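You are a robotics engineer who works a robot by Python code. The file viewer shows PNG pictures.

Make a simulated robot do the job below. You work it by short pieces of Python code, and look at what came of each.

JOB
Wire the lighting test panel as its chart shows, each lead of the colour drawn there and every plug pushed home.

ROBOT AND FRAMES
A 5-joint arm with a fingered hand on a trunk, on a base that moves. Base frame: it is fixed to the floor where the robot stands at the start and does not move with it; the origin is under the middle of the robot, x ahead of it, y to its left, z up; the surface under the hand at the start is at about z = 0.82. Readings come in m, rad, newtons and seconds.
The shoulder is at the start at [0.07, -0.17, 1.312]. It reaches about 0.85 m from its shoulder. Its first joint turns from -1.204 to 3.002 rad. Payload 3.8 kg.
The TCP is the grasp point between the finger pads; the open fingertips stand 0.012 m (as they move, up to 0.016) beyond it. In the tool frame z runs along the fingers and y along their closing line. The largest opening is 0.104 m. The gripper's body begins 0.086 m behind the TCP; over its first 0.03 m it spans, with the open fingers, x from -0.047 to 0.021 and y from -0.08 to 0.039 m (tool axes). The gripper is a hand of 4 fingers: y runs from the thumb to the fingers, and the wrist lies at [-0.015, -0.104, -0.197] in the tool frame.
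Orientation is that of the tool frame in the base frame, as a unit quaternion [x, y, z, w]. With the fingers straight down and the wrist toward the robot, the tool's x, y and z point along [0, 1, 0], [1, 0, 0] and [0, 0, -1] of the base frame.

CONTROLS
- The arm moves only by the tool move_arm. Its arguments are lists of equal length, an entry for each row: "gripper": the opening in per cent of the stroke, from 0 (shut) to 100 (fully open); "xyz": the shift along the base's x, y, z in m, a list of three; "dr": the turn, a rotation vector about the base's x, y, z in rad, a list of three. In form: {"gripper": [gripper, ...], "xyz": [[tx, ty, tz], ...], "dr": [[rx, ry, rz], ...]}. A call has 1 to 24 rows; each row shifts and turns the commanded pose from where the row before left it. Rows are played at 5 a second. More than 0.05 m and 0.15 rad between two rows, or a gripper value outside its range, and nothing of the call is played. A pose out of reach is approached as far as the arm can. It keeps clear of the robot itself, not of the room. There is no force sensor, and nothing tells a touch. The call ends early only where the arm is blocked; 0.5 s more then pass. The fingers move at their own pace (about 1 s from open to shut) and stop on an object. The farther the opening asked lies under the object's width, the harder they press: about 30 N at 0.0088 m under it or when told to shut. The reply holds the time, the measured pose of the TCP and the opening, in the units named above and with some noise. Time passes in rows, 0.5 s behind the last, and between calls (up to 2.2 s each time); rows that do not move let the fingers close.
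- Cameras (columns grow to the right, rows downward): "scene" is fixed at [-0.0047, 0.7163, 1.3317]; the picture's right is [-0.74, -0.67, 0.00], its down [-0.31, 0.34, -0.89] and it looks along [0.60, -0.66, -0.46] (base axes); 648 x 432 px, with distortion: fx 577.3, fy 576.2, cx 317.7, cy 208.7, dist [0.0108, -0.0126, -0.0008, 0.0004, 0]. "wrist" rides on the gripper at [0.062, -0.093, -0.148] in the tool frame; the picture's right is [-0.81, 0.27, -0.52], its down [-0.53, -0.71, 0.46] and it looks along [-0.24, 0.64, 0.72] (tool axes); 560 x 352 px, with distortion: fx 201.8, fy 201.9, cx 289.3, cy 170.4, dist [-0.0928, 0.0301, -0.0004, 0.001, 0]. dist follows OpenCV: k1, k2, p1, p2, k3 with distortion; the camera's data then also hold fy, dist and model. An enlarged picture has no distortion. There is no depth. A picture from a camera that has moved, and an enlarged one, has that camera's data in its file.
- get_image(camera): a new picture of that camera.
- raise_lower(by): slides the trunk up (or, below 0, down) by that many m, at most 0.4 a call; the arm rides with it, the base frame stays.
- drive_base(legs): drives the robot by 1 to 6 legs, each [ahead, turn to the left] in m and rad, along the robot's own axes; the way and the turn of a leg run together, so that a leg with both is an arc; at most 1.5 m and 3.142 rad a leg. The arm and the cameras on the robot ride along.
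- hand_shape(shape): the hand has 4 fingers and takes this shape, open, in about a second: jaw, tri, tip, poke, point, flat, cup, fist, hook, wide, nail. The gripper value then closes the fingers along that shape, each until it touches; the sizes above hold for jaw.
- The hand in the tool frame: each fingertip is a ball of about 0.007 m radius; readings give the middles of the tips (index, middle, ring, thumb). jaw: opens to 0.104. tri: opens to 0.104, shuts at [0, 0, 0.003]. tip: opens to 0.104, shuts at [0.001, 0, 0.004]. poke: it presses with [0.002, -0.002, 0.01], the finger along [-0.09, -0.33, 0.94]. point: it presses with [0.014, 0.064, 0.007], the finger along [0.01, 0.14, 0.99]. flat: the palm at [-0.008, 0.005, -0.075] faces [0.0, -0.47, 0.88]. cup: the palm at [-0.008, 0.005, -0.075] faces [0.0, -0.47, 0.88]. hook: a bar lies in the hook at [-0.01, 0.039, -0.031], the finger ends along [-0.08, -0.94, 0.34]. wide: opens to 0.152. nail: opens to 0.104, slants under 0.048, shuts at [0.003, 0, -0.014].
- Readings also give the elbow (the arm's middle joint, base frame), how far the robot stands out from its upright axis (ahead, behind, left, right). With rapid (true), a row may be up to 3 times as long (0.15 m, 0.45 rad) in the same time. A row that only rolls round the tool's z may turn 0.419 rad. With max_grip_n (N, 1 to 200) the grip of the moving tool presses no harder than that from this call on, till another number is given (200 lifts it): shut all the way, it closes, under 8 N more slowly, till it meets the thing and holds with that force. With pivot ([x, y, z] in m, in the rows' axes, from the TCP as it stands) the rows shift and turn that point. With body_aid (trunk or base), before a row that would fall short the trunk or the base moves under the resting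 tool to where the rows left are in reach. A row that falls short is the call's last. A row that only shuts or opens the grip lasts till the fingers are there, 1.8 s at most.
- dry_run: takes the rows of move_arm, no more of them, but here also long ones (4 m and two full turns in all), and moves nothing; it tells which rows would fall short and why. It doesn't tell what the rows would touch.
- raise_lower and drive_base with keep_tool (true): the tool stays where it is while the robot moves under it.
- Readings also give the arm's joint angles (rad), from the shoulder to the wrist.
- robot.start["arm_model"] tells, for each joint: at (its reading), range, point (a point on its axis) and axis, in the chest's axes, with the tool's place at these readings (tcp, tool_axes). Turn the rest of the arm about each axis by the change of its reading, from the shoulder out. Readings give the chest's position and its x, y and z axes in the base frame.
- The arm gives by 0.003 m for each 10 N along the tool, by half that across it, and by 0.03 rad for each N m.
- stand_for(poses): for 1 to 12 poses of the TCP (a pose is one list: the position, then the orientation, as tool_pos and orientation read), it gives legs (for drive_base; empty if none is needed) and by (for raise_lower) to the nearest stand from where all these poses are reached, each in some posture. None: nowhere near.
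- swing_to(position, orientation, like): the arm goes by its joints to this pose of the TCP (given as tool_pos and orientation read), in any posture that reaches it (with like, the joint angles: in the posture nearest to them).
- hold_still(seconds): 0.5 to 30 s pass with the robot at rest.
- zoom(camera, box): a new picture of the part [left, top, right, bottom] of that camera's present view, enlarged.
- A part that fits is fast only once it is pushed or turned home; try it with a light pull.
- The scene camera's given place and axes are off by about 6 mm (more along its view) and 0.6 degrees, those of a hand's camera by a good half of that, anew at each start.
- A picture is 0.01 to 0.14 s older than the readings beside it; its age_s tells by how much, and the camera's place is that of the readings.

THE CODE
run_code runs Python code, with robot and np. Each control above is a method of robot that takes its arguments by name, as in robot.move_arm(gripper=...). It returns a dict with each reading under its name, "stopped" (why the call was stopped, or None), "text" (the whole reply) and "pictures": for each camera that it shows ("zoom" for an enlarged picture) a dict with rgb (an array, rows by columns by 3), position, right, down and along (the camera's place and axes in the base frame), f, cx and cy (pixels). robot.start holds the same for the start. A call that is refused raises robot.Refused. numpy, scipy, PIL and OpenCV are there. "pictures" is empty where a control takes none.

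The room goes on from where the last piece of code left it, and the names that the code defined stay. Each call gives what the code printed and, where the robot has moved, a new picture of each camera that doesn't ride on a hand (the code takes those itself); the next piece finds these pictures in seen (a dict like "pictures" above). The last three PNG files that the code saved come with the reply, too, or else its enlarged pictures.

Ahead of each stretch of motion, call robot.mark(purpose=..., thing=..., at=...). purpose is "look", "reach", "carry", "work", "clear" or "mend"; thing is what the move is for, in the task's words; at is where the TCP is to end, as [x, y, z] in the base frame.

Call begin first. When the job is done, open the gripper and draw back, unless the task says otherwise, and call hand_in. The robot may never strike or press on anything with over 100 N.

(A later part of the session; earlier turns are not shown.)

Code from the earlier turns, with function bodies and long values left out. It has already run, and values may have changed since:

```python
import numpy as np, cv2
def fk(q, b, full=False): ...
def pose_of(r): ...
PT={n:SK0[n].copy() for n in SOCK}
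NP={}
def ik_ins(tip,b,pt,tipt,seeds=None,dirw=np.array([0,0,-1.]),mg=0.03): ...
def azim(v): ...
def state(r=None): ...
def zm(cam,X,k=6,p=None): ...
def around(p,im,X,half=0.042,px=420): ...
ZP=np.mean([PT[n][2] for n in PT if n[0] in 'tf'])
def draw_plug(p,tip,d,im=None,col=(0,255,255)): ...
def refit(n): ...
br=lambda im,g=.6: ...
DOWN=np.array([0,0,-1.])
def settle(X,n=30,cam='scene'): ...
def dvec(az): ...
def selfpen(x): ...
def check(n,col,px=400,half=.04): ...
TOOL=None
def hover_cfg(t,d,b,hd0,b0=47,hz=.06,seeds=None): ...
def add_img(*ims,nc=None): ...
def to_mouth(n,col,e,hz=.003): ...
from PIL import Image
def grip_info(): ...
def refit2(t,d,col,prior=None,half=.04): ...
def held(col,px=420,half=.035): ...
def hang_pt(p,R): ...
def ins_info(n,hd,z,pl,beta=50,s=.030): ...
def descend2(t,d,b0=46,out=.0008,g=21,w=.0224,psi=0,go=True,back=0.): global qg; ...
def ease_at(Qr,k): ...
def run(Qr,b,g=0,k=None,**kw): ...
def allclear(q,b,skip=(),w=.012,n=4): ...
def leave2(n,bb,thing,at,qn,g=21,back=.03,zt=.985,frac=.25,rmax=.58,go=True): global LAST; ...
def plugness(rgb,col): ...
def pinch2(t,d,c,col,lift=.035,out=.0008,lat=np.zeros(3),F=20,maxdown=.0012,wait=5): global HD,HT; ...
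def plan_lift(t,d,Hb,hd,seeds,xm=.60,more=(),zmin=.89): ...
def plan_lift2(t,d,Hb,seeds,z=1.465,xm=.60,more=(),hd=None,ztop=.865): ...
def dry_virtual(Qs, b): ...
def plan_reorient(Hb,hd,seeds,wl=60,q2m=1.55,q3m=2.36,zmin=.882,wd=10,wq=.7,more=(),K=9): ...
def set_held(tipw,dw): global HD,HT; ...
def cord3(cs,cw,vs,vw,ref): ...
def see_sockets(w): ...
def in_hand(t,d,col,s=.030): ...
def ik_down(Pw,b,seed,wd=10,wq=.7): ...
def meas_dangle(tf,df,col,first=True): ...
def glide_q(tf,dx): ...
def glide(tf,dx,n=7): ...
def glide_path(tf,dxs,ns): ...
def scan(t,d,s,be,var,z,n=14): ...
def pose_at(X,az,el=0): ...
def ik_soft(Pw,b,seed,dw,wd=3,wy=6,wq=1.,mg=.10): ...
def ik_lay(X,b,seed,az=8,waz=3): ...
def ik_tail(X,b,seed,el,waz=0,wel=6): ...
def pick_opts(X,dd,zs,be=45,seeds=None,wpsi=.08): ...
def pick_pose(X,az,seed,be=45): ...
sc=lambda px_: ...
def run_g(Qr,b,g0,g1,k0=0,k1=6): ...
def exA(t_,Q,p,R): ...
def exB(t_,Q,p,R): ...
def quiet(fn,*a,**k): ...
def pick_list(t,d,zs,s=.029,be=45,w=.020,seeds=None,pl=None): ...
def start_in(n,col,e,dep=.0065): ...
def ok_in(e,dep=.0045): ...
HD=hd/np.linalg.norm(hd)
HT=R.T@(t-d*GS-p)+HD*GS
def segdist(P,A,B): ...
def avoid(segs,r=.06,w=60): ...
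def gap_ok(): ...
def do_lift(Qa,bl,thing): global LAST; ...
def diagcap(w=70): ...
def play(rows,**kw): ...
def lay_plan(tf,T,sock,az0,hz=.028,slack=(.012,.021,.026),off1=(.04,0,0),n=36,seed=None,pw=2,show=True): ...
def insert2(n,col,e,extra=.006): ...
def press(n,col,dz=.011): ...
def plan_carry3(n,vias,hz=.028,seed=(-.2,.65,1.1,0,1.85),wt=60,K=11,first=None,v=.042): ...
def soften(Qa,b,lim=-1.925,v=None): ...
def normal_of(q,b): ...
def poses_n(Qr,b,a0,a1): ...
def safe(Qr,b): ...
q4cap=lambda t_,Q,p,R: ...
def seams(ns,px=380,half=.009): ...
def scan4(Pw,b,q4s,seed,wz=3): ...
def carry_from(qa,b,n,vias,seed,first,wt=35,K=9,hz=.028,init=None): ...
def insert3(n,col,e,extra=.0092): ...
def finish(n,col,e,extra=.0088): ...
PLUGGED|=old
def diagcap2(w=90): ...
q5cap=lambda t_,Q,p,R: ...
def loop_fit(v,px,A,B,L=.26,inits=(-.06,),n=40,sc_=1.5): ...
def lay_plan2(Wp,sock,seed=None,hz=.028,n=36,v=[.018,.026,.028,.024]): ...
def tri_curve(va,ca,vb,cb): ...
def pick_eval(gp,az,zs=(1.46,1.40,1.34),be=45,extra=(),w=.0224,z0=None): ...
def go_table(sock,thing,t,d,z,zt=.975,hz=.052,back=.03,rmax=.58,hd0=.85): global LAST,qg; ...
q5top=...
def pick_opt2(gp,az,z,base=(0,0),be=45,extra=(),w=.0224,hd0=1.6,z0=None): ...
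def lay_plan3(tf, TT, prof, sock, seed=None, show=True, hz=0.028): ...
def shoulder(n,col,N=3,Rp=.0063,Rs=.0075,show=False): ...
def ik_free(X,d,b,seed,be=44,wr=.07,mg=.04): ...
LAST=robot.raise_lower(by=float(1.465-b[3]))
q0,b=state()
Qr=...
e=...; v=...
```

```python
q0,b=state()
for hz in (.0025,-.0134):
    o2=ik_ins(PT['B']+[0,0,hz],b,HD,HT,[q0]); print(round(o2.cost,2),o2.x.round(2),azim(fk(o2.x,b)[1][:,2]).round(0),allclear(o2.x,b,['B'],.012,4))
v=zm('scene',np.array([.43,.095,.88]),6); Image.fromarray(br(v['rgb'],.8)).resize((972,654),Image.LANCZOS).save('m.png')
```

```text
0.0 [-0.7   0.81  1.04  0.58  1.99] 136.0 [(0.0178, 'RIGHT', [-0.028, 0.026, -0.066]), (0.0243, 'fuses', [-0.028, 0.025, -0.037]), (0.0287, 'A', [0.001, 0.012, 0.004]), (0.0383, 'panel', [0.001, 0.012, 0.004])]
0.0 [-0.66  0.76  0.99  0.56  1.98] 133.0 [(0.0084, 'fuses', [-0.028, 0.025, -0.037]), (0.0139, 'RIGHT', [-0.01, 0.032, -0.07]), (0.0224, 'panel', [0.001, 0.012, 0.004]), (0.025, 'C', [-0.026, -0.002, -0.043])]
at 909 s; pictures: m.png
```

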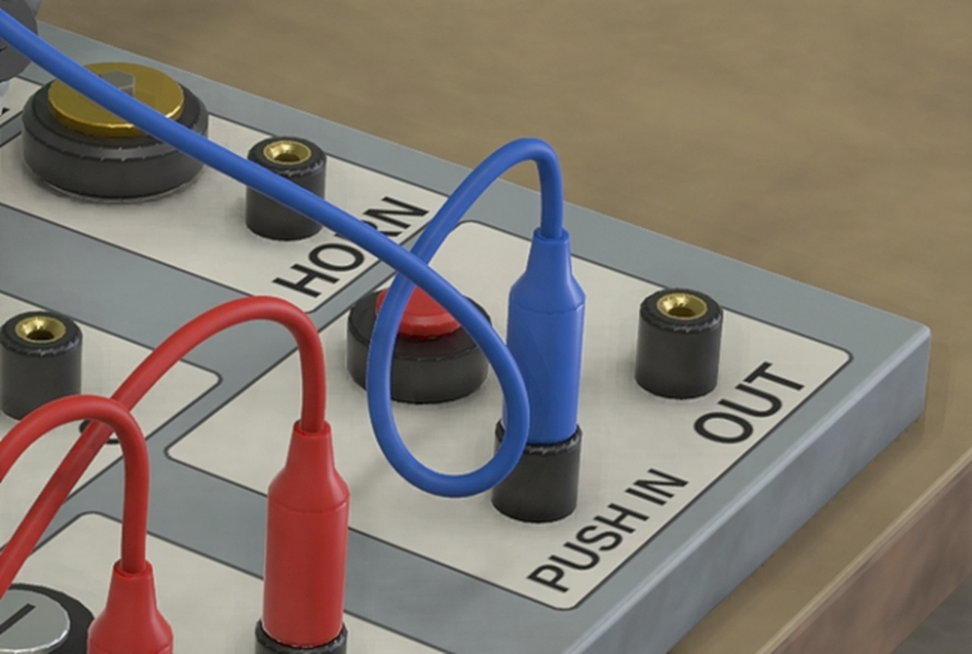

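```python
e=to_mouth('B','b',e,hz=.0035); grip_info()
```

```text
t 911.4 stop None p [0.5055 0.1636 0.8898] w 0.0053 q [-0.702  0.803  1.03   0.609  1.953] b [ 0.0002 -0.0014  1.479   1.4607] model err [ 0.1  0.7 -0.4] [ 1.1 -1.8 -1.1]
refine ['C'] cost 0.4 tool-reading mm [ 0.9 -0.3  0.6]
held [-0.0222  0.0068  0.0222] [-0.7107  0.2139  0.6702] beta 46.7 out -0.4 s 29.3 y 0.5 [(77, 0.11, [-0.2, -0.0]), (61, 0.2, [-0.0, -0.0])]
tip-B [1.4 1.6 3.6] dir [ 0.053  0.072 -0.996] tips [0.0018, 0.0107, 0.0033] [-0.0041, -0.0107, 0.0026]
t 911.4 w 0.0053 [ 1.8 10.7  3.3] [ -4.1 -10.7   2.6] gap 22.2 dOUT 4.5
at 911 s; pictures: scene, m.png
```

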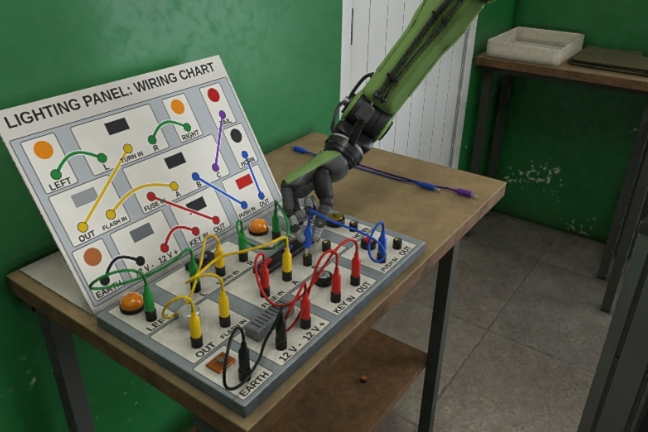

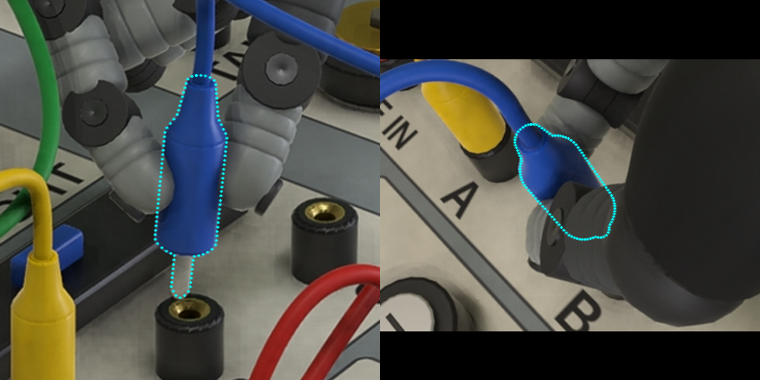

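```python
e=start_in('B','b',e+np.array([.0002,.0002,0]),dep=.0068)
q0,b=state(); o2=ik_ins(PT['B']+[0,0,-.0134],b,HD,HT,[q0]); print(allclear(o2.x,b,['B'],.012,3))
```

```text
t 913.1 stop None p [0.5058 0.1636 0.8815] w 0.0053 q [-0.707  0.792  1.061  0.517  2.018] b [-0.0003 -0.0017  1.4789  1.4607] model err [0.3 1.9 0.8] [2.5 0.9 2.4]
t 913.1 w 0.0053 [1.9 9.4 3.6] [ -4.1 -10.7   2.6] gap 21.0 dOUT 4.8
refine ['C'] cost 1.1 tool-reading mm [ 0.4 -0.9  0.2]
held [-0.0224  0.0065  0.0214] [-0.7313  0.2186  0.6461] beta 48.5 out -0.4 s 29.0 y 0.8 [(73, 0.13, [-0.6, 0.1]), (59, 0.21, [0.0, -0.1])]
tip-B [ 0.8 -0.9 -4.9] dir [ 0.043  0.    -0.999] tips [0.0019, 0.0094, 0.0036] [-0.0041, -0.0107, 0.0026]
[(0.0062, 'fuses', [-0.028, 0.025, -0.037]), (0.0139, 'RIGHT', [-0.01, 0.032, -0.07]), (0.0216, 'panel', [0.001, 0.012, 0.004])]
at 913 s; pictures: scene, m.png
```

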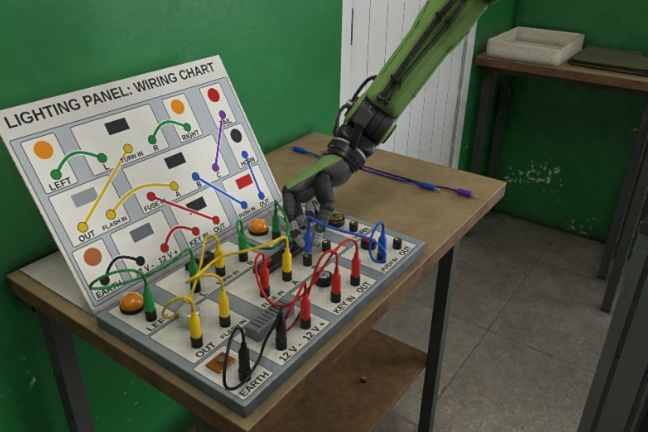

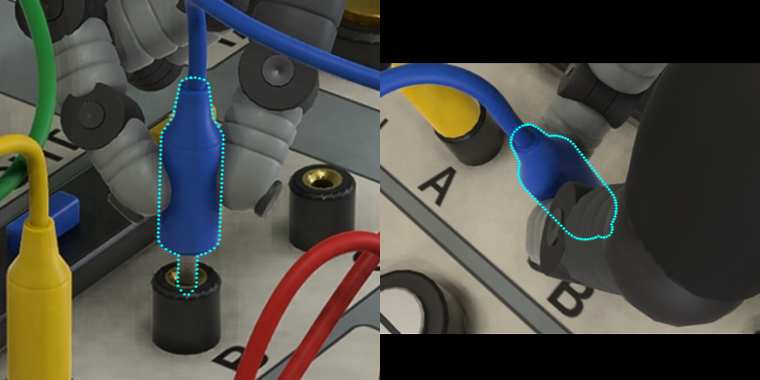

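```python
dp=finish('B','b',e,.0088); print(shoulder('B','b'))
```

```text
t 914.7 stop None p [0.5062 0.1645 0.8702] w 0.0058 q [-0.656  0.749  1.     0.52   2.009] b [-0.0019 -0.0021  1.4787  1.4614] model err [-0.7  1.6  1.8] [ 2.2 -0.1  3.1]
B depth mm 13.53 lean [ 0.016 -0.017] [(76, 0.09, [-0.0, -0.0])]
hand moved 11.4 of 17.3
t 914.7 w 0.0058 [3.  8.4 4.5] [ -1.6 -11.9   3.1] gap 20.9 dOUT 4.1
t 915.5 stop None p [0.5076 0.1639 0.874 ] w 0.0056 q [-0.677  0.764  1.025  0.52   2.011] b [ 0.0011 -0.0009  1.4794  1.4614] model err [-0.1  0.6  0.8] [-0.2 -0.7  1.2]
B depth mm 13.32 lean [ 0.016 -0.012] [(78, 0.1, [-0.0, -0.0])]
t 915.5 w 0.0056 [1.7 9.1 4. ] [ -4.1 -11.1   2.1] gap 21.1 dOUT 5.3
(np.float64(15.3), np.float64(0.31), np.float64(-15.0), 7.5)
at 916 s; pictures: scene, m.png
```

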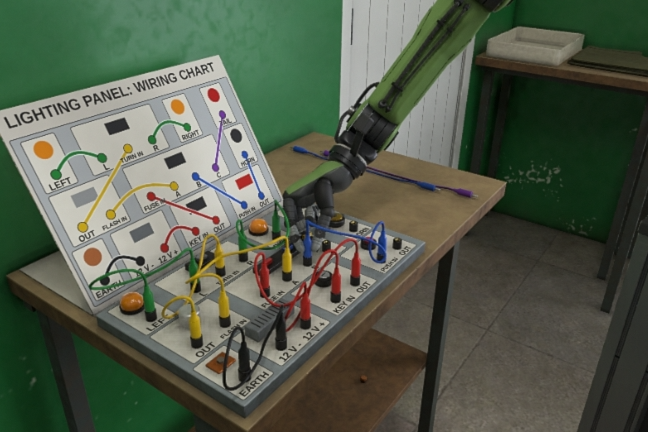

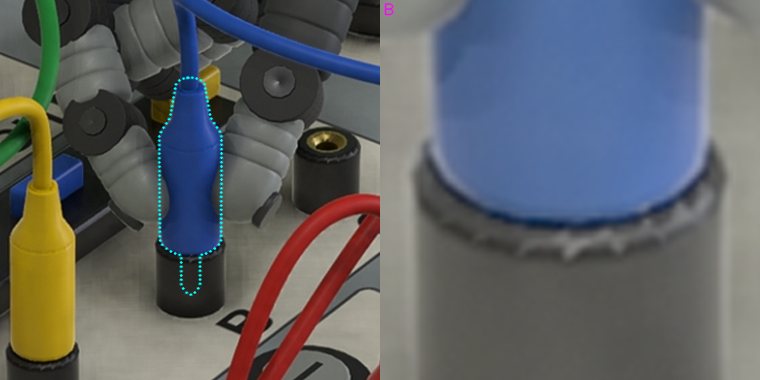

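```python
PLUGGED.add('B')
for z in (1.465,1.42): print(z,'TAIL',[(hd,ins_info('TAIL',hd,z,PLUGGED,50)) for hd in (.55,.65,.75,.9,1.1,1.3)])
print('C (TAIL in)',[(hd,ins_info('C',hd,1.465,PLUGGED|{'TAIL'},50)) for hd in (.8,1.,1.15,1.3,1.45,1.6)])
for gp in ((.53,-.08),(.50,-.08),(.56,-.09)):
    print(gp)
    for az in (235,250,265): print('   ',pick_eval(gp,az,extra=['TAIL']))
```

```text
1.465 TAIL [(0.55, '67:14lampT'), (0.65, '70:14lampT'), (0.75, '74:14lampT'), (0.9, '83:13lampT'), (1.1, '96:13lampT'), (1.3, '106:14lampT')]
1.42 TAIL [(0.55, '67:14lampT'), (0.65, '70:14lampT'), (0.75, '75:14lampT'), (0.9, '85:13lampT'), (1.1, '103:14lampT'), (1.3, '116:14lampT')]
C (TAIL in) [(0.8, '84:16fuses'), (1.0, '96:16fuses'), (1.15, '108:16fuses'), (1.3, '119:12TAIL'), (1.45, '128:5TAIL'), (1.6, '132:5TAIL')]
(0.53, -0.08)
    235: c0.0 z1.46 hd1.25 q1 -0.10 fuses 18 C 23
    250: c0.0 z1.46 hd1.37 q1 -0.35 C 22 panel 26
    265: c0.0 z1.46 hd1.55 q1 -0.63 PIN -9 button 27
(0.5, -0.08)
    235: c0.0 z1.46 hd1.25 q1 -0.18 C 19 panel 23
    250: c0.0 z1.46 hd1.39 q1 -0.42 PIN 15 panel 24
    265: c0.0 z1.46 hd1.60 q1 -0.70 PIN -8 panel 27
(0.56, -0.09)
    235: c0.0 z1.46 hd1.26 q1 -0.02 fuses 19 RIGHT 23
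    250: c0.0 z1.46 hd1.35 q1 -0.29 C 20 fuses 24
    265: c0.0 z1.46 hd1.51 q1 -0.57 PIN 17 button 18
at 916 s; pictures: none, as the robot has not moved
```

```python
v=refit('p'); t,d=NP['p']; Image.fromarray(around(v,draw_plug(v,t,d,br(v['rgb'],.8)),t-d*.026,.07,500)).save('m.png')
q0,b=state()
for z in (1.46,1.44,1.425,1.41):
    bz=b.copy(); bz[3]=z; print(z); qg,qh,bb=hover_cfg(t,d,bz,.75,b0=44,hz=.055,seeds=[np.array([.4,.55,.5,-1.85,1.5,.8,.77,0])])
bh=bb.copy(); bh[3]=b[3]; print(leave2('B',bh,'',t,qh,zt=.985,back=.035,rmax=.6,go=False))
```

```text
p [ 0.4396 -0.2508  0.8261] 184.6 [(121, 0.17, [-0.0, 0.0])]
1.46
grasp 1.1 [ 0.425  0.548  0.144 -1.434  1.544  0.758] [49.9 -0.2] (0.1333, 'panel', [0.066, -0.103, -0.16])
hover [ 0.465  0.596  0.185 -1.673  1.383] [ 0.  11.3 -1.5]
1.44
grasp 0.1 [ 0.441  0.57   0.142 -1.513  1.483  0.77 ] [45.5 -0. ] (0.128, 'panel', [0.066, -0.103, -0.16])
hover [ 0.464  0.617  0.204 -1.753  1.328] [ 0.1 10.9 -1.8]
1.425
grasp 0.0 [ 0.359  0.552  0.409 -1.705  1.465  0.717] [44.  0.] (0.1264, 'panel', [0.066, -0.103, -0.16])
hover [ 0.373  0.598  0.485 -1.937  1.322] [-0.2  9.8 -1.3]
1.41
grasp 0.0 [ 0.306  0.547  0.595 -1.828  1.458  0.68 ] [44.  0.] (0.1264, 'panel', [0.066, -0.103, -0.16])
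hover [ 0.455  0.601  0.412 -1.957  1.257] [ 3.5 12.6 -4.2]
[[ 0.515  0.155  0.886 -0.715  0.809  1.03   0.56   2.021]
 [ 0.531  0.141  0.95  -0.873  1.03   1.067  0.765  2.003]
 [ 0.526  0.144  0.985 -0.949  1.159  1.095  0.89   1.956]]
9 (0, 6, (0.0181, 'RIGHT', [-0.028, 0.025, -0.037])) (0.0804, 'B', [0.001, 0.018, 0.004]) 0.0
in reach 9
True
at 916 s; pictures: scene, m.png
```

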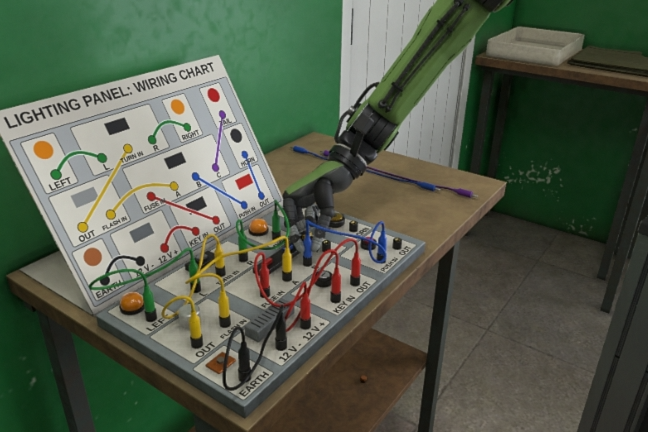

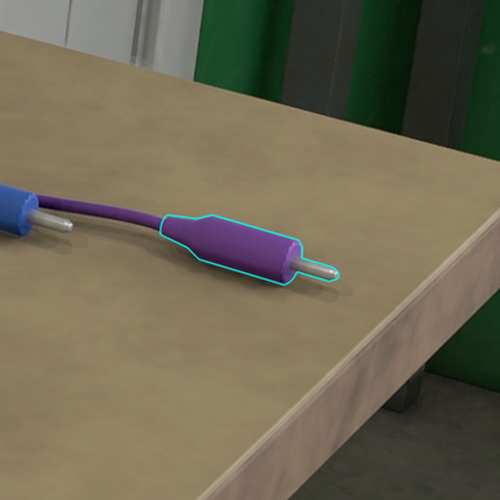

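```python
if go_table('B','purple lead',t,d,1.43,zt=.985,back=.045,rmax=.6,hd0=.75):
    t,d=refit2(t,d,'p',prior=lambda t_,d_:np.array([((t_-d_*.014)[2]-ZP)/.0005,d_[2]/.015,(azim(d_)%360-184.6)/1.])); print(t,d)
add_img(seams(['B'],420)); print(shoulder('B','b'),shoulder('PIN','b'))
```

```text
grasp 0.0 [ 0.392  0.56   0.304 -1.639  1.466  0.739] [44.  0.] (0.1264, 'panel', [0.066, -0.103, -0.16])
hover [ 0.408  0.603  0.37  -1.862  1.326] [-0.   9.7 -1.4]
grasp [ 0.393  0.56   0.301 -1.637  1.465  0.768  0.   ]
[[ 0.508 -0.259  0.969 -0.951  1.181  1.124  0.721  1.92 ]
 [ 0.577 -0.279  0.923 -0.84   1.133  1.323 -0.05   1.714]
 [ 0.612 -0.298  0.913 -0.529  0.94   1.389 -0.816  1.518]
 [ 0.599 -0.302  0.914 -0.134  0.773  1.184 -1.403  1.374]
 [ 0.539 -0.278  0.914  0.221  0.668  0.746 -1.754  1.314]
 [ 0.472 -0.248  0.914  0.409  0.603  0.368 -1.86   1.325]]
23 (11, 23, (0.0803, 'table', [0.0, -0.019, 0.003]))
in reach 23
t 926.5 stop None p [ 0.4724 -0.248   0.9148] w 0.0243 q [ 0.41   0.606  0.367 -1.862  1.321] b [ 0.0008 -0.0014  0.74    1.4617] model err [-0.2  1.4 -0.8] [ 0.3  0.1 -2. ]
t 927.5 stop None p [ 0.4719 -0.2487  0.884 ] w 0.0243 q [ 0.408  0.606  0.372 -1.868  1.321] b [-0.0003 -0.0007  0.74    1.4297] model err [ 0.6 -0.2 -0.3] [ 2.   0.6 -1.5]
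refine [] cost 0.2 tool-reading mm [-0.   0.4 -0.2]
moved mm [-0.   0.2  0.4] grip pt [-0.   0.1  0.1] [-0.997  -0.0773  0.0106] [(123, 0.18, [-0.0, 0.0]), (64, 0.09, [0.2, 0.1])]
[ 0.4395 -0.2506  0.8265] [-0.997  -0.0773  0.0106]
(np.float64(15.38), np.float64(0.39), np.float64(-14.99), 7.7) (np.float64(15.45), np.float64(0.47), np.float64(-14.99), 10.3)
at 928 s; pictures: scene, m.png
```

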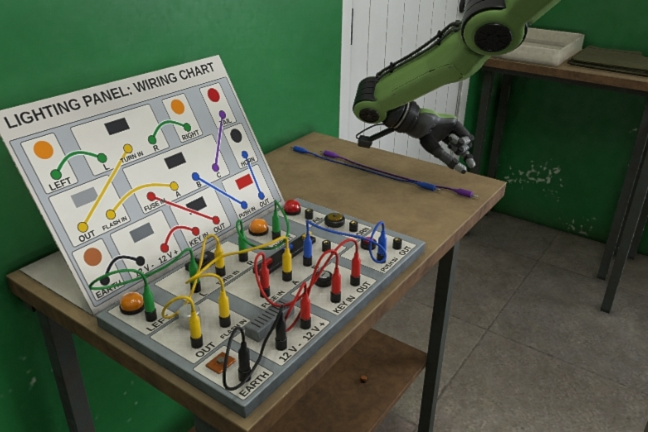

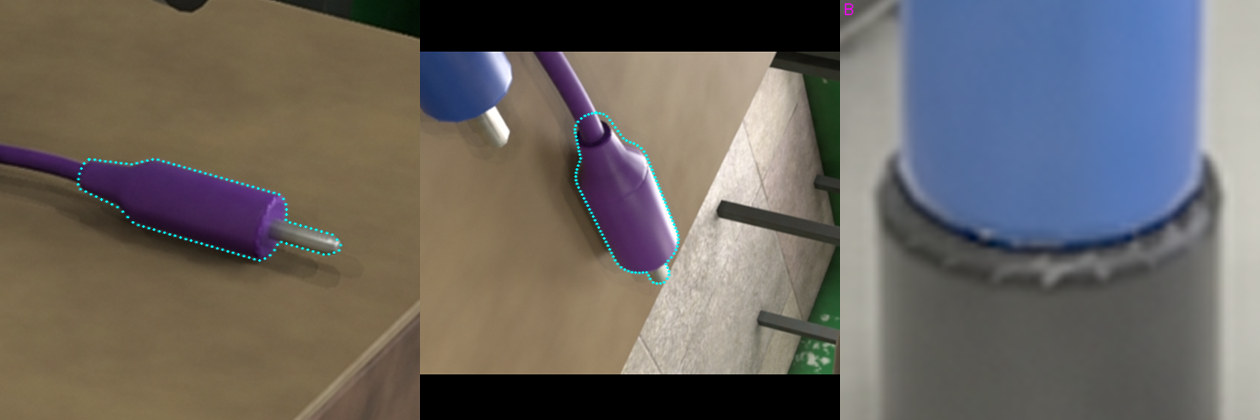

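```python
t[2]=ZP; d=dvec(azim(d)); c=descend2(t,d,44,out=.0012,g=21,psi=0)
```

```text
grasp 0.0 [ 0.399  0.562  0.289 -1.628  1.468] [44.2 -0. ]
every row is in reach [(0.148, 'horn'), (0.1457, 'horn'), (0.1445, 'horn'), (0.1442, 'horn')]
t 929.2 stop None p [ 0.4719 -0.2485  0.8299] w 0.0233 q [ 0.394  0.562  0.297 -1.634  1.471] b [-0.0006 -0.0005  0.74    1.4298] model err [ 0.6  0.4 -0.6] [ 1.8 -1.7  0.3]
refine [] cost 0.3 tool-reading mm [-0.4 -0.6  1. ]
plug - GC: along -0.7 y -0.7 out 2.2 dir in tool [-0.698  0.001  0.716] w 0.0233 [[0.0003, 0.0171, 0.0039], [0.0, -0.0173, 0.002]]
at 929 s; pictures: scene, m.png
```

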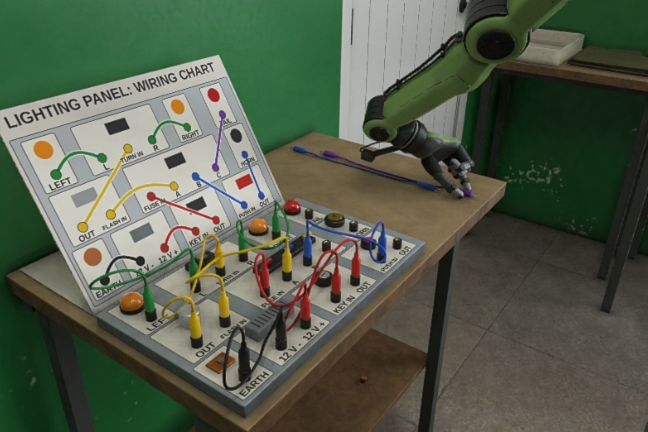

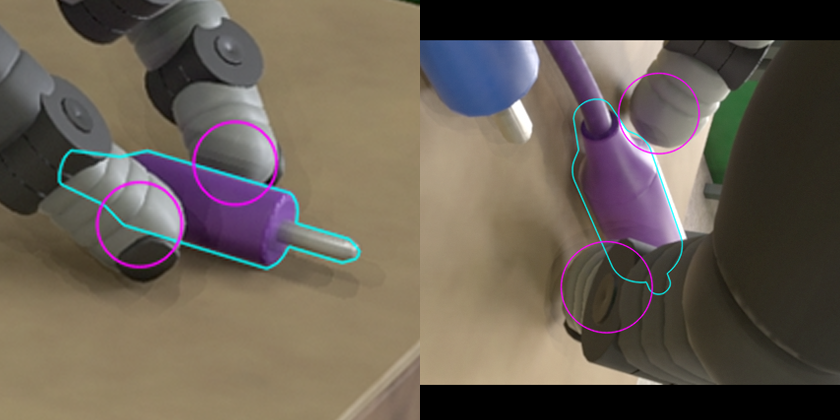

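```python
R_=TOOL[1]; c2=c+R_@np.array([0,-.001,0])+np.array([0,0,.0006])
V=pinch2(t,d,c2,'p',lift=.03,out=.001,lat=np.array([.004,-.002,0]),F=20,wait=6)
Hb=np.array([.52,-.115,.865])
Qa,Qb,bl=plan_lift2(t,dvec(177),Hb,[[-.9,1.7,1.4,1.,1.9]],z=1.465,xm=.60,hd=None,more=[q4cap,q5cap,q5top])
```

```text
t 930.9 stop None p [ 0.4733 -0.2494  0.8307] w 0.0142 q [ 0.391  0.562  0.302 -1.635  1.473] b [-0.0007 -0.0006  0.7401  1.4297] model err [ 1.9 -0.1  0.5] [-3.  -1.6 -0.1]
t 930.9 w 0.0142 [ 1.4 10.5  3.4] [  0.2 -11.2   0.9] gap 21.9 dOUT 2.7
t 932.1 stop None p [ 0.4757 -0.2499  0.8577] w 0.0129 q [ 0.435  0.592  0.283 -1.737  1.459] b [ 0.0002 -0.0006  0.7401  1.4294] model err [-0.9  0.1 -1.3] [2.  2.1 1.3]
t 932.1 w 0.0129 [ 1.4 10.5  3.4] [  1.5 -12.    2.7] gap 22.5 dOUT 0.5
refine [] cost 0.1 tool-reading mm [0.5 0.2 0.1]
held [-0.0212 -0.0002  0.0258] [-0.7174  0.0059  0.6967] beta 45.8 out 0.5 s 32.1 y 0.3 [(55, 0.11, [-0.3, 0.4]), (46, 0.17, [0.1, 0.0])]
   out_GC 1.1
end 0.0 [ 0.567 -0.117  1.131] [-0.84  1.59  1.21  1.1   1.98] d [ 0. -0. -1.] y [ 0.6   0.8  -0.01] (0.2541, 'chart')
top [ 0.62  -0.297  1.208] [-0.72  1.5   1.99 -1.96  1.24] d [-0.15 -0.92  0.37] y [ 0.93 -0.02  0.36] (0.3235, 'chart')
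hang at top [ 0.635  -0.2595  0.8646]
[[ 0.48 -0.25  0.89  0.52 -0.25  0.56  0.44  0.59  0.28 -1.74  1.46 -1.   -0.02  0.08]
 [ 0.51 -0.27  0.93  0.56 -0.26  0.6   0.27  0.65  0.68 -1.88  1.37 -0.98 -0.18  0.04]
 [ 0.55 -0.28  1.    0.6  -0.26  0.67  0.    0.78  1.25 -1.97  1.25 -0.86 -0.51 -0.04]
 [ 0.57 -0.3   1.07  0.6  -0.26  0.74 -0.29  0.98  1.7  -1.97  1.2  -0.59 -0.8   0.  ]
 [ 0.58 -0.3   1.15  0.6  -0.26  0.81 -0.57  1.25  1.97 -1.97  1.19 -0.3  -0.93  0.2 ]
 [ 0.62 -0.3   1.2   0.63 -0.26  0.86 -0.71  1.48  2.   -1.96  1.24 -0.16 -0.92  0.36]] 17 (0, 17, (0.0645, 'table', [0.0, -0.014, 0.003]))
[[ 0.62 -0.3   1.21  0.64 -0.26  0.86 -0.72  1.5   1.99 -1.96  1.24 -0.15 -0.92  0.37]
 [ 0.63 -0.23  1.22  0.63 -0.19  0.88 -0.65  1.55  2.13 -1.87  1.12  0.08 -0.94  0.34]
 [ 0.64 -0.14  1.22  0.63 -0.09  0.88 -0.55  1.55  2.25 -1.63  1.12  0.38 -0.92  0.12]
 [ 0.66 -0.05  1.2   0.63 -0.01  0.88 -0.5   1.55  2.21 -1.22  1.27  0.6  -0.78 -0.19]
 [ 0.67  0.01  1.19  0.63  0.05  0.88 -0.48  1.55  2.03 -0.69  1.49  0.69 -0.52 -0.5 ]
 [ 0.67  0.02  1.17  0.62  0.05  0.88 -0.5   1.54  1.78 -0.11  1.71  0.61 -0.23 -0.76]
 [ 0.65 -0.01  1.16  0.59  0.    0.88 -0.56  1.51  1.51  0.47  1.93  0.34  0.02 -0.94]
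 [ 0.61 -0.06  1.15  0.56 -0.05  0.88 -0.65  1.51  1.33  0.84  2.1   0.07  0.09 -0.99]
 [ 0.58 -0.1   1.14  0.53 -0.1   0.87 -0.78  1.56  1.24  1.04  2.05 -0.01  0.03 -1.  ]
 [ 0.57 -0.12  1.13  0.52 -0.11  0.86 -0.84  1.59  1.21  1.1   1.98  0.   -0.   -1.  ]] 28 (16, 28, (0.1714, 'chart', [-0.028, 0.025, -0.037]))
at 932 s; pictures: scene, m.png
```

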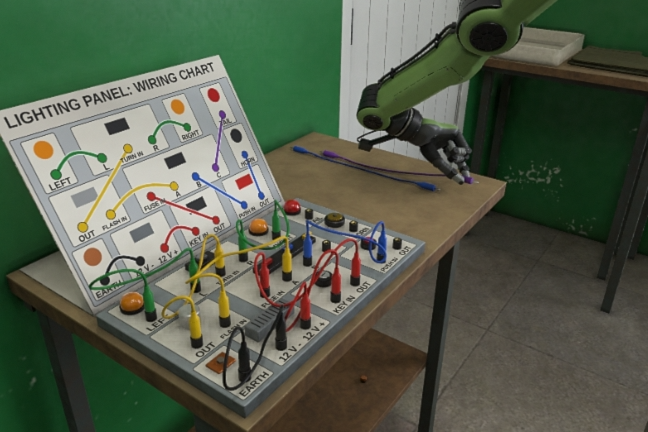

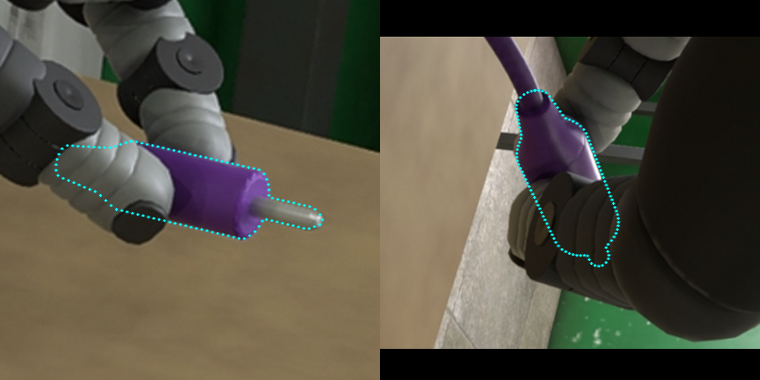

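```python
Qa2=soften(Qa,bl)
if do_lift(Qa2,bl,'purple lead to socket TAIL'):
    Hb=np.array([.525,-.135,.865])
    xc=lambda t_,Q,p,R:np.maximum(0,hang_pt(p,R)[:,0]-np.interp(hang_pt(p,R)[:,1],[-.25,-.1,0,.06],[.65,.62,.595,.57]))*50
    Qb,b=plan_reorient(Hb,None,[[-.85,1.6,1.2,1.1,1.95]],wl=4,wd=5,wq=1.2,q3m=2.38,more=[xc,q4cap,q5cap,q5top])
v=zm('scene',np.array([.64,-.22,.9]),2.5); Image.fromarray(br(v['rgb'],.8)).resize((810,540),Image.LANCZOS).save('m.png')
```

```text
in reach 17
t 933.3 stop None p [ 0.4768 -0.2502  0.8927] w 0.0127 q [ 0.433  0.592  0.286 -1.742  1.457] b [ 0.0014 -0.0012  0.74    1.4629] model err [-0.2  0.6 -0.4] [0.3 0.5 0.3]
in reach 17
t 936.9 stop None p [ 0.624  -0.2928  1.2014] w 0.0119 q [-0.723  1.503  1.99  -1.915  1.248] b [ 0.0008 -0.0013  0.7401  1.4662] model err [-0.7  0.8 -0.6] [ 1.8  0.2 -0.5]
t 936.9 w 0.0119 [ 1.4 10.5  3.4] [ -0.1 -11.    2.1] gap 21.6 dOUT 2.0
end 0.0 [ 0.572 -0.138  1.131] [-0.85  1.57  1.15  1.15  1.97] d [ 0. -0. -1.] y [ 0.62  0.78 -0.01] (0.2634, 'chart')
[[ 0.62 -0.29  1.2   0.64 -0.25  0.86 -0.72  1.5   1.99 -1.92  1.25 -0.12 -0.93  0.35]
 [ 0.62 -0.23  1.21  0.63 -0.18  0.88 -0.66  1.53  2.16 -1.89  1.26  0.04 -0.97  0.23]
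 [ 0.62 -0.13  1.21  0.61 -0.08  0.88 -0.59  1.55  2.32 -1.69  1.31  0.33 -0.94 -0.02]
 [ 0.62 -0.03  1.2   0.59  0.01  0.88 -0.54  1.55  2.34 -1.31  1.4   0.57 -0.76 -0.3 ]
 [ 0.62  0.04  1.18  0.57  0.07  0.88 -0.52  1.55  2.19 -0.76  1.56  0.67 -0.46 -0.59]
 [ 0.62  0.06  1.17  0.57  0.08  0.88 -0.53  1.55  1.93 -0.17  1.73  0.57 -0.18 -0.8 ]
 [ 0.62  0.01  1.16  0.57  0.02  0.88 -0.6   1.57  1.62  0.42  1.91  0.35 -0.   -0.94]
 [ 0.61 -0.05  1.15  0.56 -0.04  0.88 -0.7   1.59  1.38  0.8   2.09  0.08  0.02 -1.  ]
 [ 0.59 -0.1   1.14  0.54 -0.09  0.88 -0.79  1.59  1.23  1.02  2.09 -0.02  0.   -1.  ]
 [ 0.57 -0.14  1.13  0.53 -0.13  0.87 -0.84  1.57  1.15  1.14  1.98 -0.   -0.   -1.  ]] 29 (18, 29, (0.1965, 'chart', [-0.028, 0.025, -0.037]))
at 939 s; pictures: scene, m.png
```

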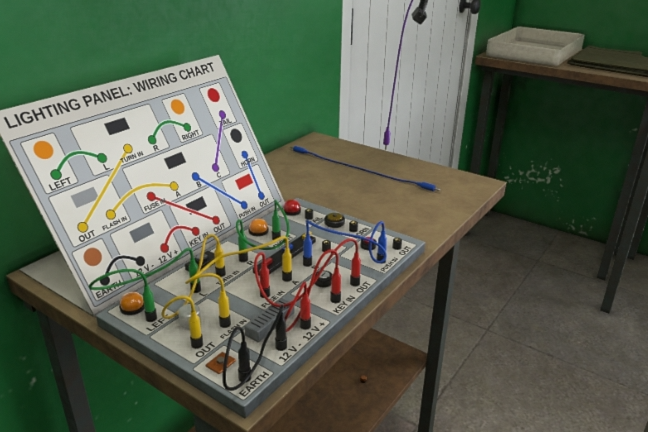

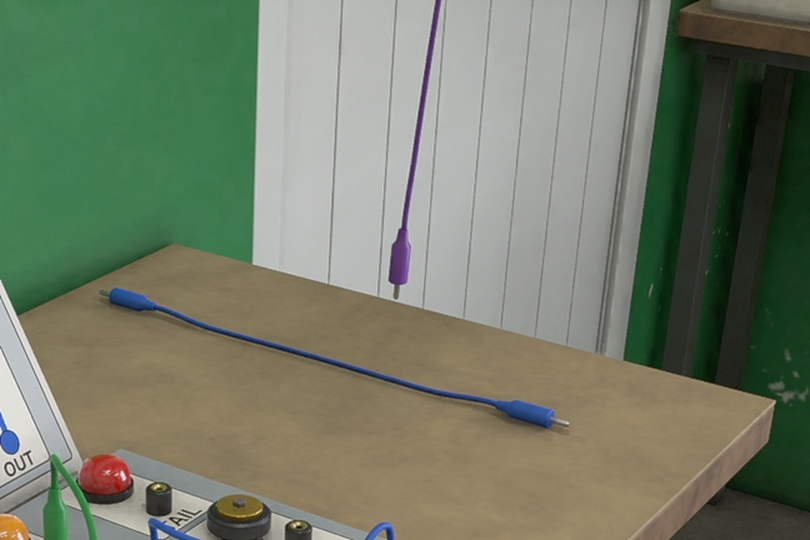

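```python
robot.mark(purpose='carry',thing='purple lead to socket TAIL',at=[float(x) for x in fk(Qb[-1],b)[0]])
if run(Qb,b,0):
    grip_info(); Hh=hang_pt(*pose_of(LAST)); print(Hh, settle(Hh+[0,0,.026],8))
    tf,df=meas_dangle(Hh+[0,.02,0],DOWN,'p',True); im1=np.array(Image.open('m.png')); held('p',400); add_img(im1)
```

```text
in reach 31
t 943.5 stop None p [0.623  0.0576 1.174 ] w 0.0097 q [-0.525  1.555  2.016 -0.365  1.677] b [ 0.0007 -0.0005  0.7401  1.466 ] model err [ 0.1  0.4 -1.4] [-0.3 -1.4  0.4]
t 947.1 stop None p [ 0.5721 -0.1392  1.1317] w 0.0115 q [-0.85   1.571  1.143  1.147  1.974] b [ 0.0004 -0.0004  0.74    1.4661] model err [-0.2 -0.5  0.7] [-0.6 -0.1  1.5]
t 947.1 w 0.0115 [ 1.  10.3  4.2] [  1.2 -12.3   2.2] gap 22.7 dOUT 1.3
[ 0.5249 -0.1356  0.8653] -1
refine [] cost 0.3 tool-reading mm [ 0.2  0.7 -0.7]
dangling [ 0.5254 -0.1088  0.8625] [ 0.021  0.02  -1.   ] tilt 1.7 [(126, 0.08, [-0.0, -0.0]), (119, 0.12, [-0.1, 0.2])]
refine [] cost 0.3 tool-reading mm [ 0.2  0.7 -0.7]
held [-0.0262 -0.0014  0.0202] [-0.8595 -0.0352  0.5099] beta 59.3 out 0.6 s 32.1 y 0.8 [(104, 0.12, [-0.4, 0.3]), (62, 0.27, [-0.0, -0.2])]
   out_GC 0.8
at 951 s; pictures: scene, m.png
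```

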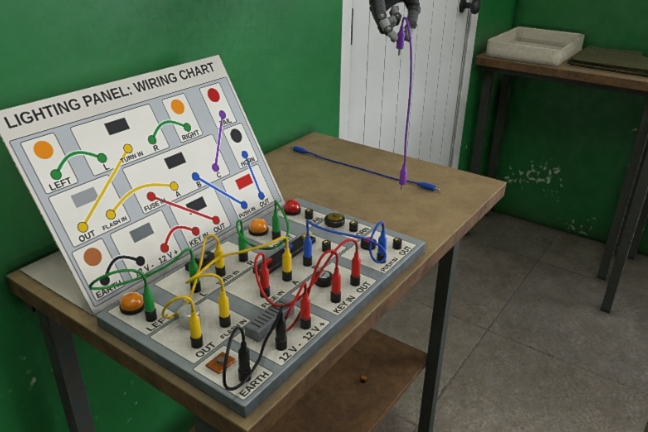

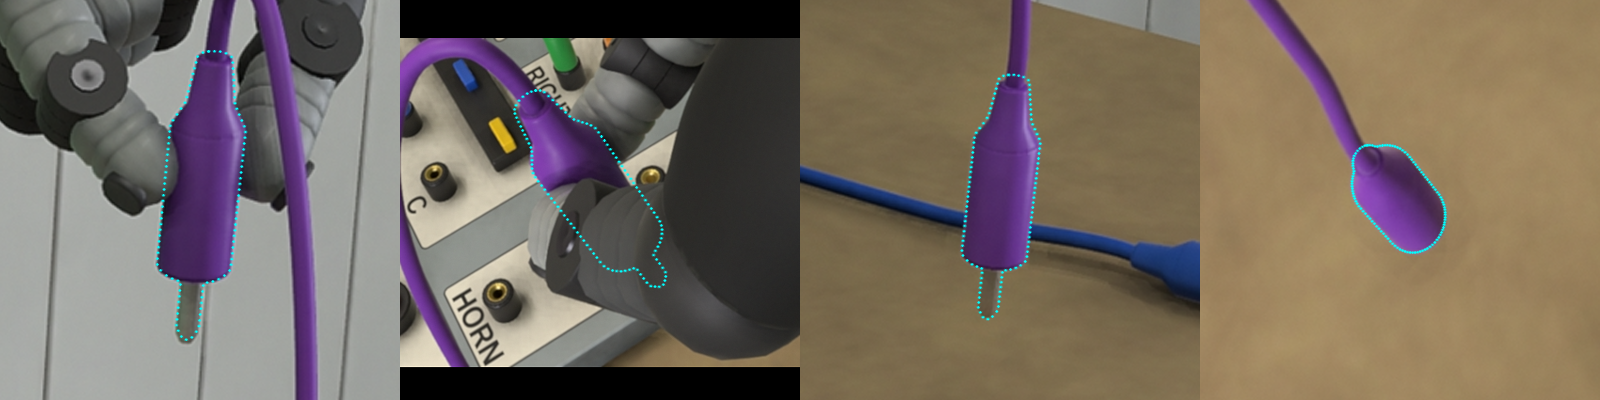

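```python
tf2,df2=meas_dangle(tf,df,'p',False); print((tf2-tf)*1000); tf=(tf+tf2)/2
Qr,b=lay_plan3(tf,np.array([.524,-.132,.8196]),[(.035,58,.010),(.10,61,.030),(.17,64,.045)],'TAIL',seed=[-.3,.4,1.3,-.3,1.3])
o=ik_ins(PT['TAIL']-[0,0,.0134],b,HD,HT,[Qr[-1]]); print(o.cost,o.x,allclear(o.x,b,['TAIL'],.012,4))
```

```text
refine [] cost 0.3 tool-reading mm [ 0.2  0.7 -0.7]
dangling [ 0.525  -0.11    0.8625] [ 0.018  0.019 -1.   ] tilt 1.5 [(125, 0.08, [0.0, 0.0]), (124, 0.13, [0.1, -0.2])]
[-0.4312 -1.2312  0.072 ]
end [0.6052 0.0509 0.9157] tool az 76 [-0.1688  0.4648  1.1759  0.1385  1.6989]
[[  0.572  -0.139   1.131  -0.85    1.571   1.143   1.147   1.974   0.158  -0.183  -0.97  142.242]
 [  0.572  -0.144   1.12   -0.86    1.553   1.145   1.112   1.969   0.157  -0.204  -0.966 140.933]
 [  0.571  -0.152   1.106  -0.873   1.529   1.148   1.066   1.962   0.154  -0.232  -0.961 139.287]
 [  0.569  -0.161   1.092  -0.887   1.505   1.152   1.02    1.956   0.149  -0.261  -0.954 137.759]
 [  0.571  -0.156   1.082  -0.824   1.407   1.163   0.967   2.004   0.101  -0.212  -0.972 128.406]
 [  0.578  -0.13    1.067  -0.689   1.229   1.186   0.873   2.096   0.023  -0.069  -0.997 113.947]
 [  0.587  -0.094   1.04   -0.58    1.058   1.247   0.681   2.104   0.006   0.016  -1.    101.87 ]
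 [  0.593  -0.059   1.002  -0.487   0.885   1.306   0.447   2.023   0.018   0.023  -1.     91.096]
 [  0.598  -0.023   0.964  -0.374   0.704   1.299   0.269   1.905   0.015   0.014  -1.     82.509]
 [  0.602   0.019   0.933  -0.253   0.553   1.237   0.177   1.782   0.008   0.009  -1.     77.762]
 [  0.605   0.047   0.917  -0.178   0.474   1.183   0.142   1.708   0.001   0.001  -1.     76.135]]
path error 0.00037796709583749863 22 (21, 22, (0.0485, 'lampT', [0.001, 0.014, 0.004]))
r0 0.269 off 0.055 da 6 [137. 121. 102.  83.]
2.3115117409290366e-26 [-0.0647  0.3986  0.9166  0.2925  1.6328] [(0.0147, 'lampT', [0.001, 0.012, 0.004]), (0.0151, 'horn', [0.0, -0.019, -0.01]), (0.0218, 'panel', [-0.028, 0.025, -0.037]), (0.0414, 'table', [-0.028, 0.025, -0.037])]
at 951 s; pictures: m.png
```

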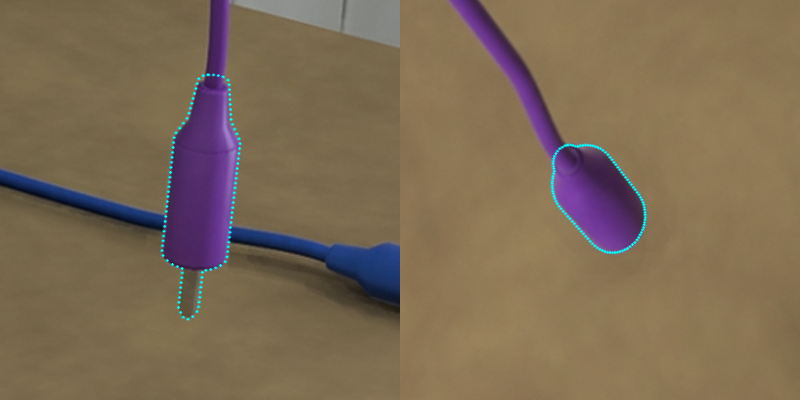

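```python
robot.mark(purpose='carry',thing='plug of the purple lead to socket TAIL',at=[float(x) for x in fk(Qr[-1],b)[0]])
if run(Qr,b,0):
    grip_info(); e=check('TAIL','p')
    v=zm('scene',np.array([.57,-.01,.86]),3.5); add_img(np.array(Image.fromarray(br(v['rgb'],.8)).resize((600,400),Image.LANCZOS)))
```

```text
in reach 22
t 956.0 stop None p [0.6064 0.0528 0.9163] w 0.0098 q [-0.168  0.464  1.18   0.136  1.698] b [-0.0003 -0.0016  0.74    1.4647] model err [1.7 1.6 0.7] [-0.   0.2 -0.2]
t 956.0 w 0.0098 [ 1.  10.2  3.6] [ -0.2 -11.9   2.8] gap 22.1 dOUT 1.4
refine ['HORN'] cost 0.4 tool-reading mm [-0.3 -1.1 -0.2]
held [-0.0251  0.001   0.0235] [-0.8185  0.0327  0.5736] beta 55.0 out 2.0 s 32.6 y 0.7 [(87, 0.14, [-0.6, -0.2]), (58, 0.15, [0.1, -0.1])]
tip-TAIL [ 4.5  4.1 27.9] dir [ 0.084  0.06  -0.995] tips [0.001, 0.0102, 0.0036] [-0.0002, -0.0119, 0.0028]
at 956 s; pictures: scene, m.png
```

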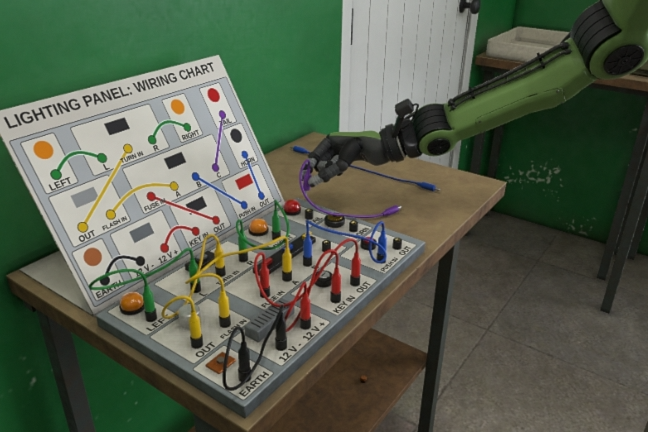

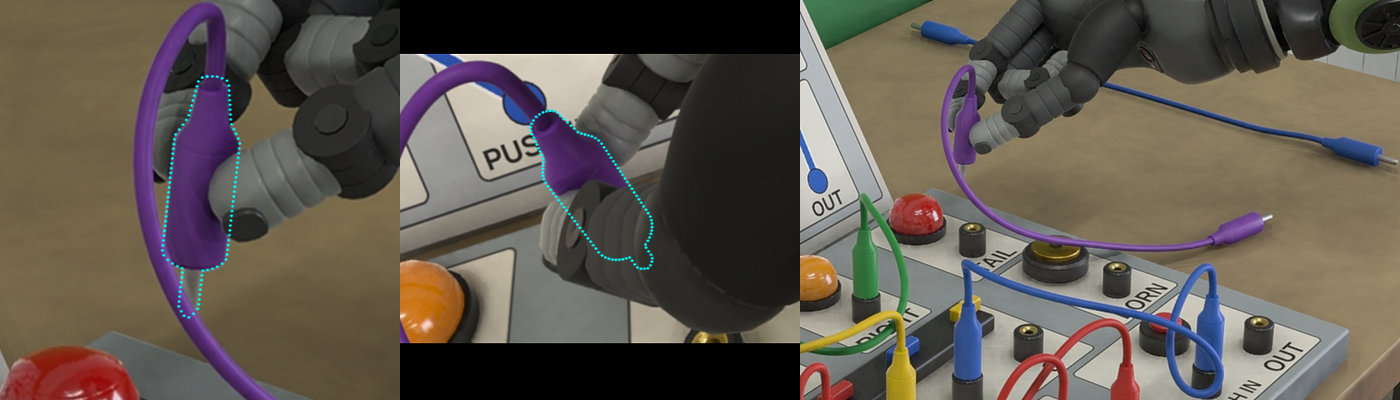

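```python
e=to_mouth('TAIL','p',e,hz=.0028); grip_info()
```

```text
t 957.5 stop None p [0.6034 0.0508 0.8891] w 0.0097 q [-0.145  0.435  1.148  0.044  1.689] b [-0.0003 -0.0014  0.74    1.4647] model err [ 0.8  2.3 -0.7] [ 3.4  0.7 -1.4]
refine ['HORN', 'C'] cost 1.0 tool-reading mm [-0.1 -1.4  0.6]
held [-0.0237  0.0003  0.0234] [-0.812  -0.0006  0.5836] beta 54.3 out 2.2 s 31.2 y 0.9 [(96, 0.13, [-0.7, -0.1]), (64, 0.15, [0.2, -0.1])]
tip-TAIL [-0.9  0.9  2.1] dir [-0.019  0.028 -0.999] tips [0.001, 0.0108, 0.004] [-0.0002, -0.0119, 0.0028]
t 957.5 w 0.0097 [ 1.  10.8  4. ] [ -0.2 -11.9   2.8] gap 22.8 dOUT 1.7
at 958 s; pictures: scene, m.png
```

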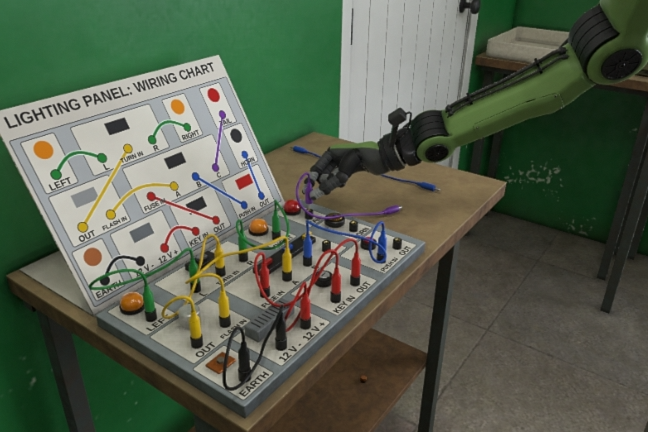

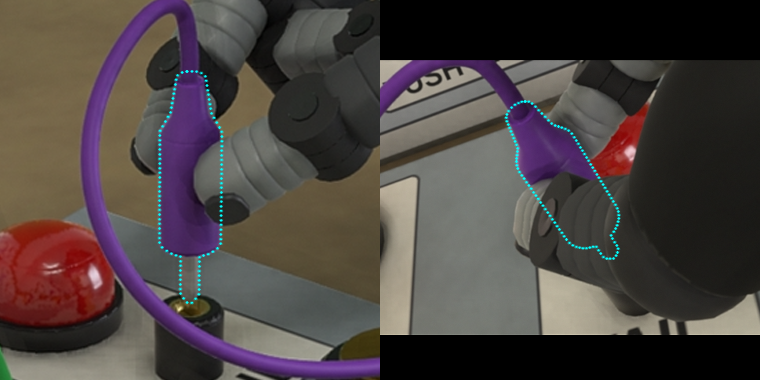

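```python
e=start_in('TAIL','p',e,dep=.007); im0=np.array(Image.open('m.png'))[:,:380]
if ok_in(e,.0036) and gap_ok():
    dp=finish('TAIL','p',e,.0095); add_img(im0); print(shoulder('TAIL','p'))
```

```text
t 959.0 stop None p [0.6044 0.0475 0.8839] w 0.0101 q [-0.127  0.428  1.107  0.068  1.656] b [-0.0005 -0.0016  0.74    1.4647] model err [0.  0.1 0.5] [ 0.4  0.9 -2.5]
t 959.0 w 0.0101 [2.4 9.9 3.6] [  2.1 -10.8   2.1] gap 20.8 dOUT 1.3
refine ['HORN', 'C'] cost 0.6 tool-reading mm [ 0.1  0.7 -1. ]
held [-0.0229 -0.0003  0.0234] [-0.8015 -0.0217  0.5977] beta 53.3 out 1.4 s 32.5 y 0.9 [(98, 0.12, [-0.7, 0.0]), (60, 0.21, [0.2, -0.1])]
tip-TAIL [ 0.2 -0.3 -4.2] dir [-0.021  0.031 -0.999] tips [0.0024, 0.0099, 0.0036] [0.0021, -0.0108, 0.0021]
t 960.5 stop None p [0.6055 0.0489 0.8716] w 0.0087 q [-0.086  0.405  1.002  0.147  1.628] b [-0.0032 -0.0019  0.7398  1.4653] model err [3.4 0.8 1.3] [ 3.1  0.1 -2.9]
TAIL depth mm 13.11 lean [-0.004 -0.032] [(95, 0.1, [-0.0, -0.0])]
hand moved 11.8 of 18.7
t 960.5 w 0.0087 [2.2 9.6 2.5] [  2.9 -10.2   1.7] gap 19.8 dOUT 0.1
t 961.1 stop None p [0.605  0.051  0.8711] w 0.0086 q [-0.08   0.403  0.99   0.157  1.635] b [-0.0036 -0.002   0.7399  1.4652] model err [2.4 2.3 1.3] [ 2.4 -2.6 -2.3]
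TAIL depth mm 13.19 lean [-0.009 -0.037] [(94, 0.07, [-0.0, -0.0])]
t 961.1 w 0.0086 [1.9 9.4 2.2] [  4.3 -11.6   1.7] gap 21.1 dOUT -1.2
t 962.1 stop None p [0.6048 0.0496 0.8729] w 0.0084 q [-0.108  0.412  1.052  0.105  1.642] b [ 0.0019 -0.0006  0.7403  1.4649] model err [ 0.2  0.6 -0.8] [-0.5  0.3  0.6]
TAIL depth mm 13.2 lean [ 0.013 -0.022] [(95, 0.11, [-0.0, -0.0])]
t 962.1 w 0.0084 [ 1.3 10.1  3. ] [  2.  -10.5   2.1] gap 20.6 dOUT 0.2
(np.float64(12.66), np.float64(0.41), np.float64(-12.25), 2.6)
at 962 s; pictures: scene, m.png
```

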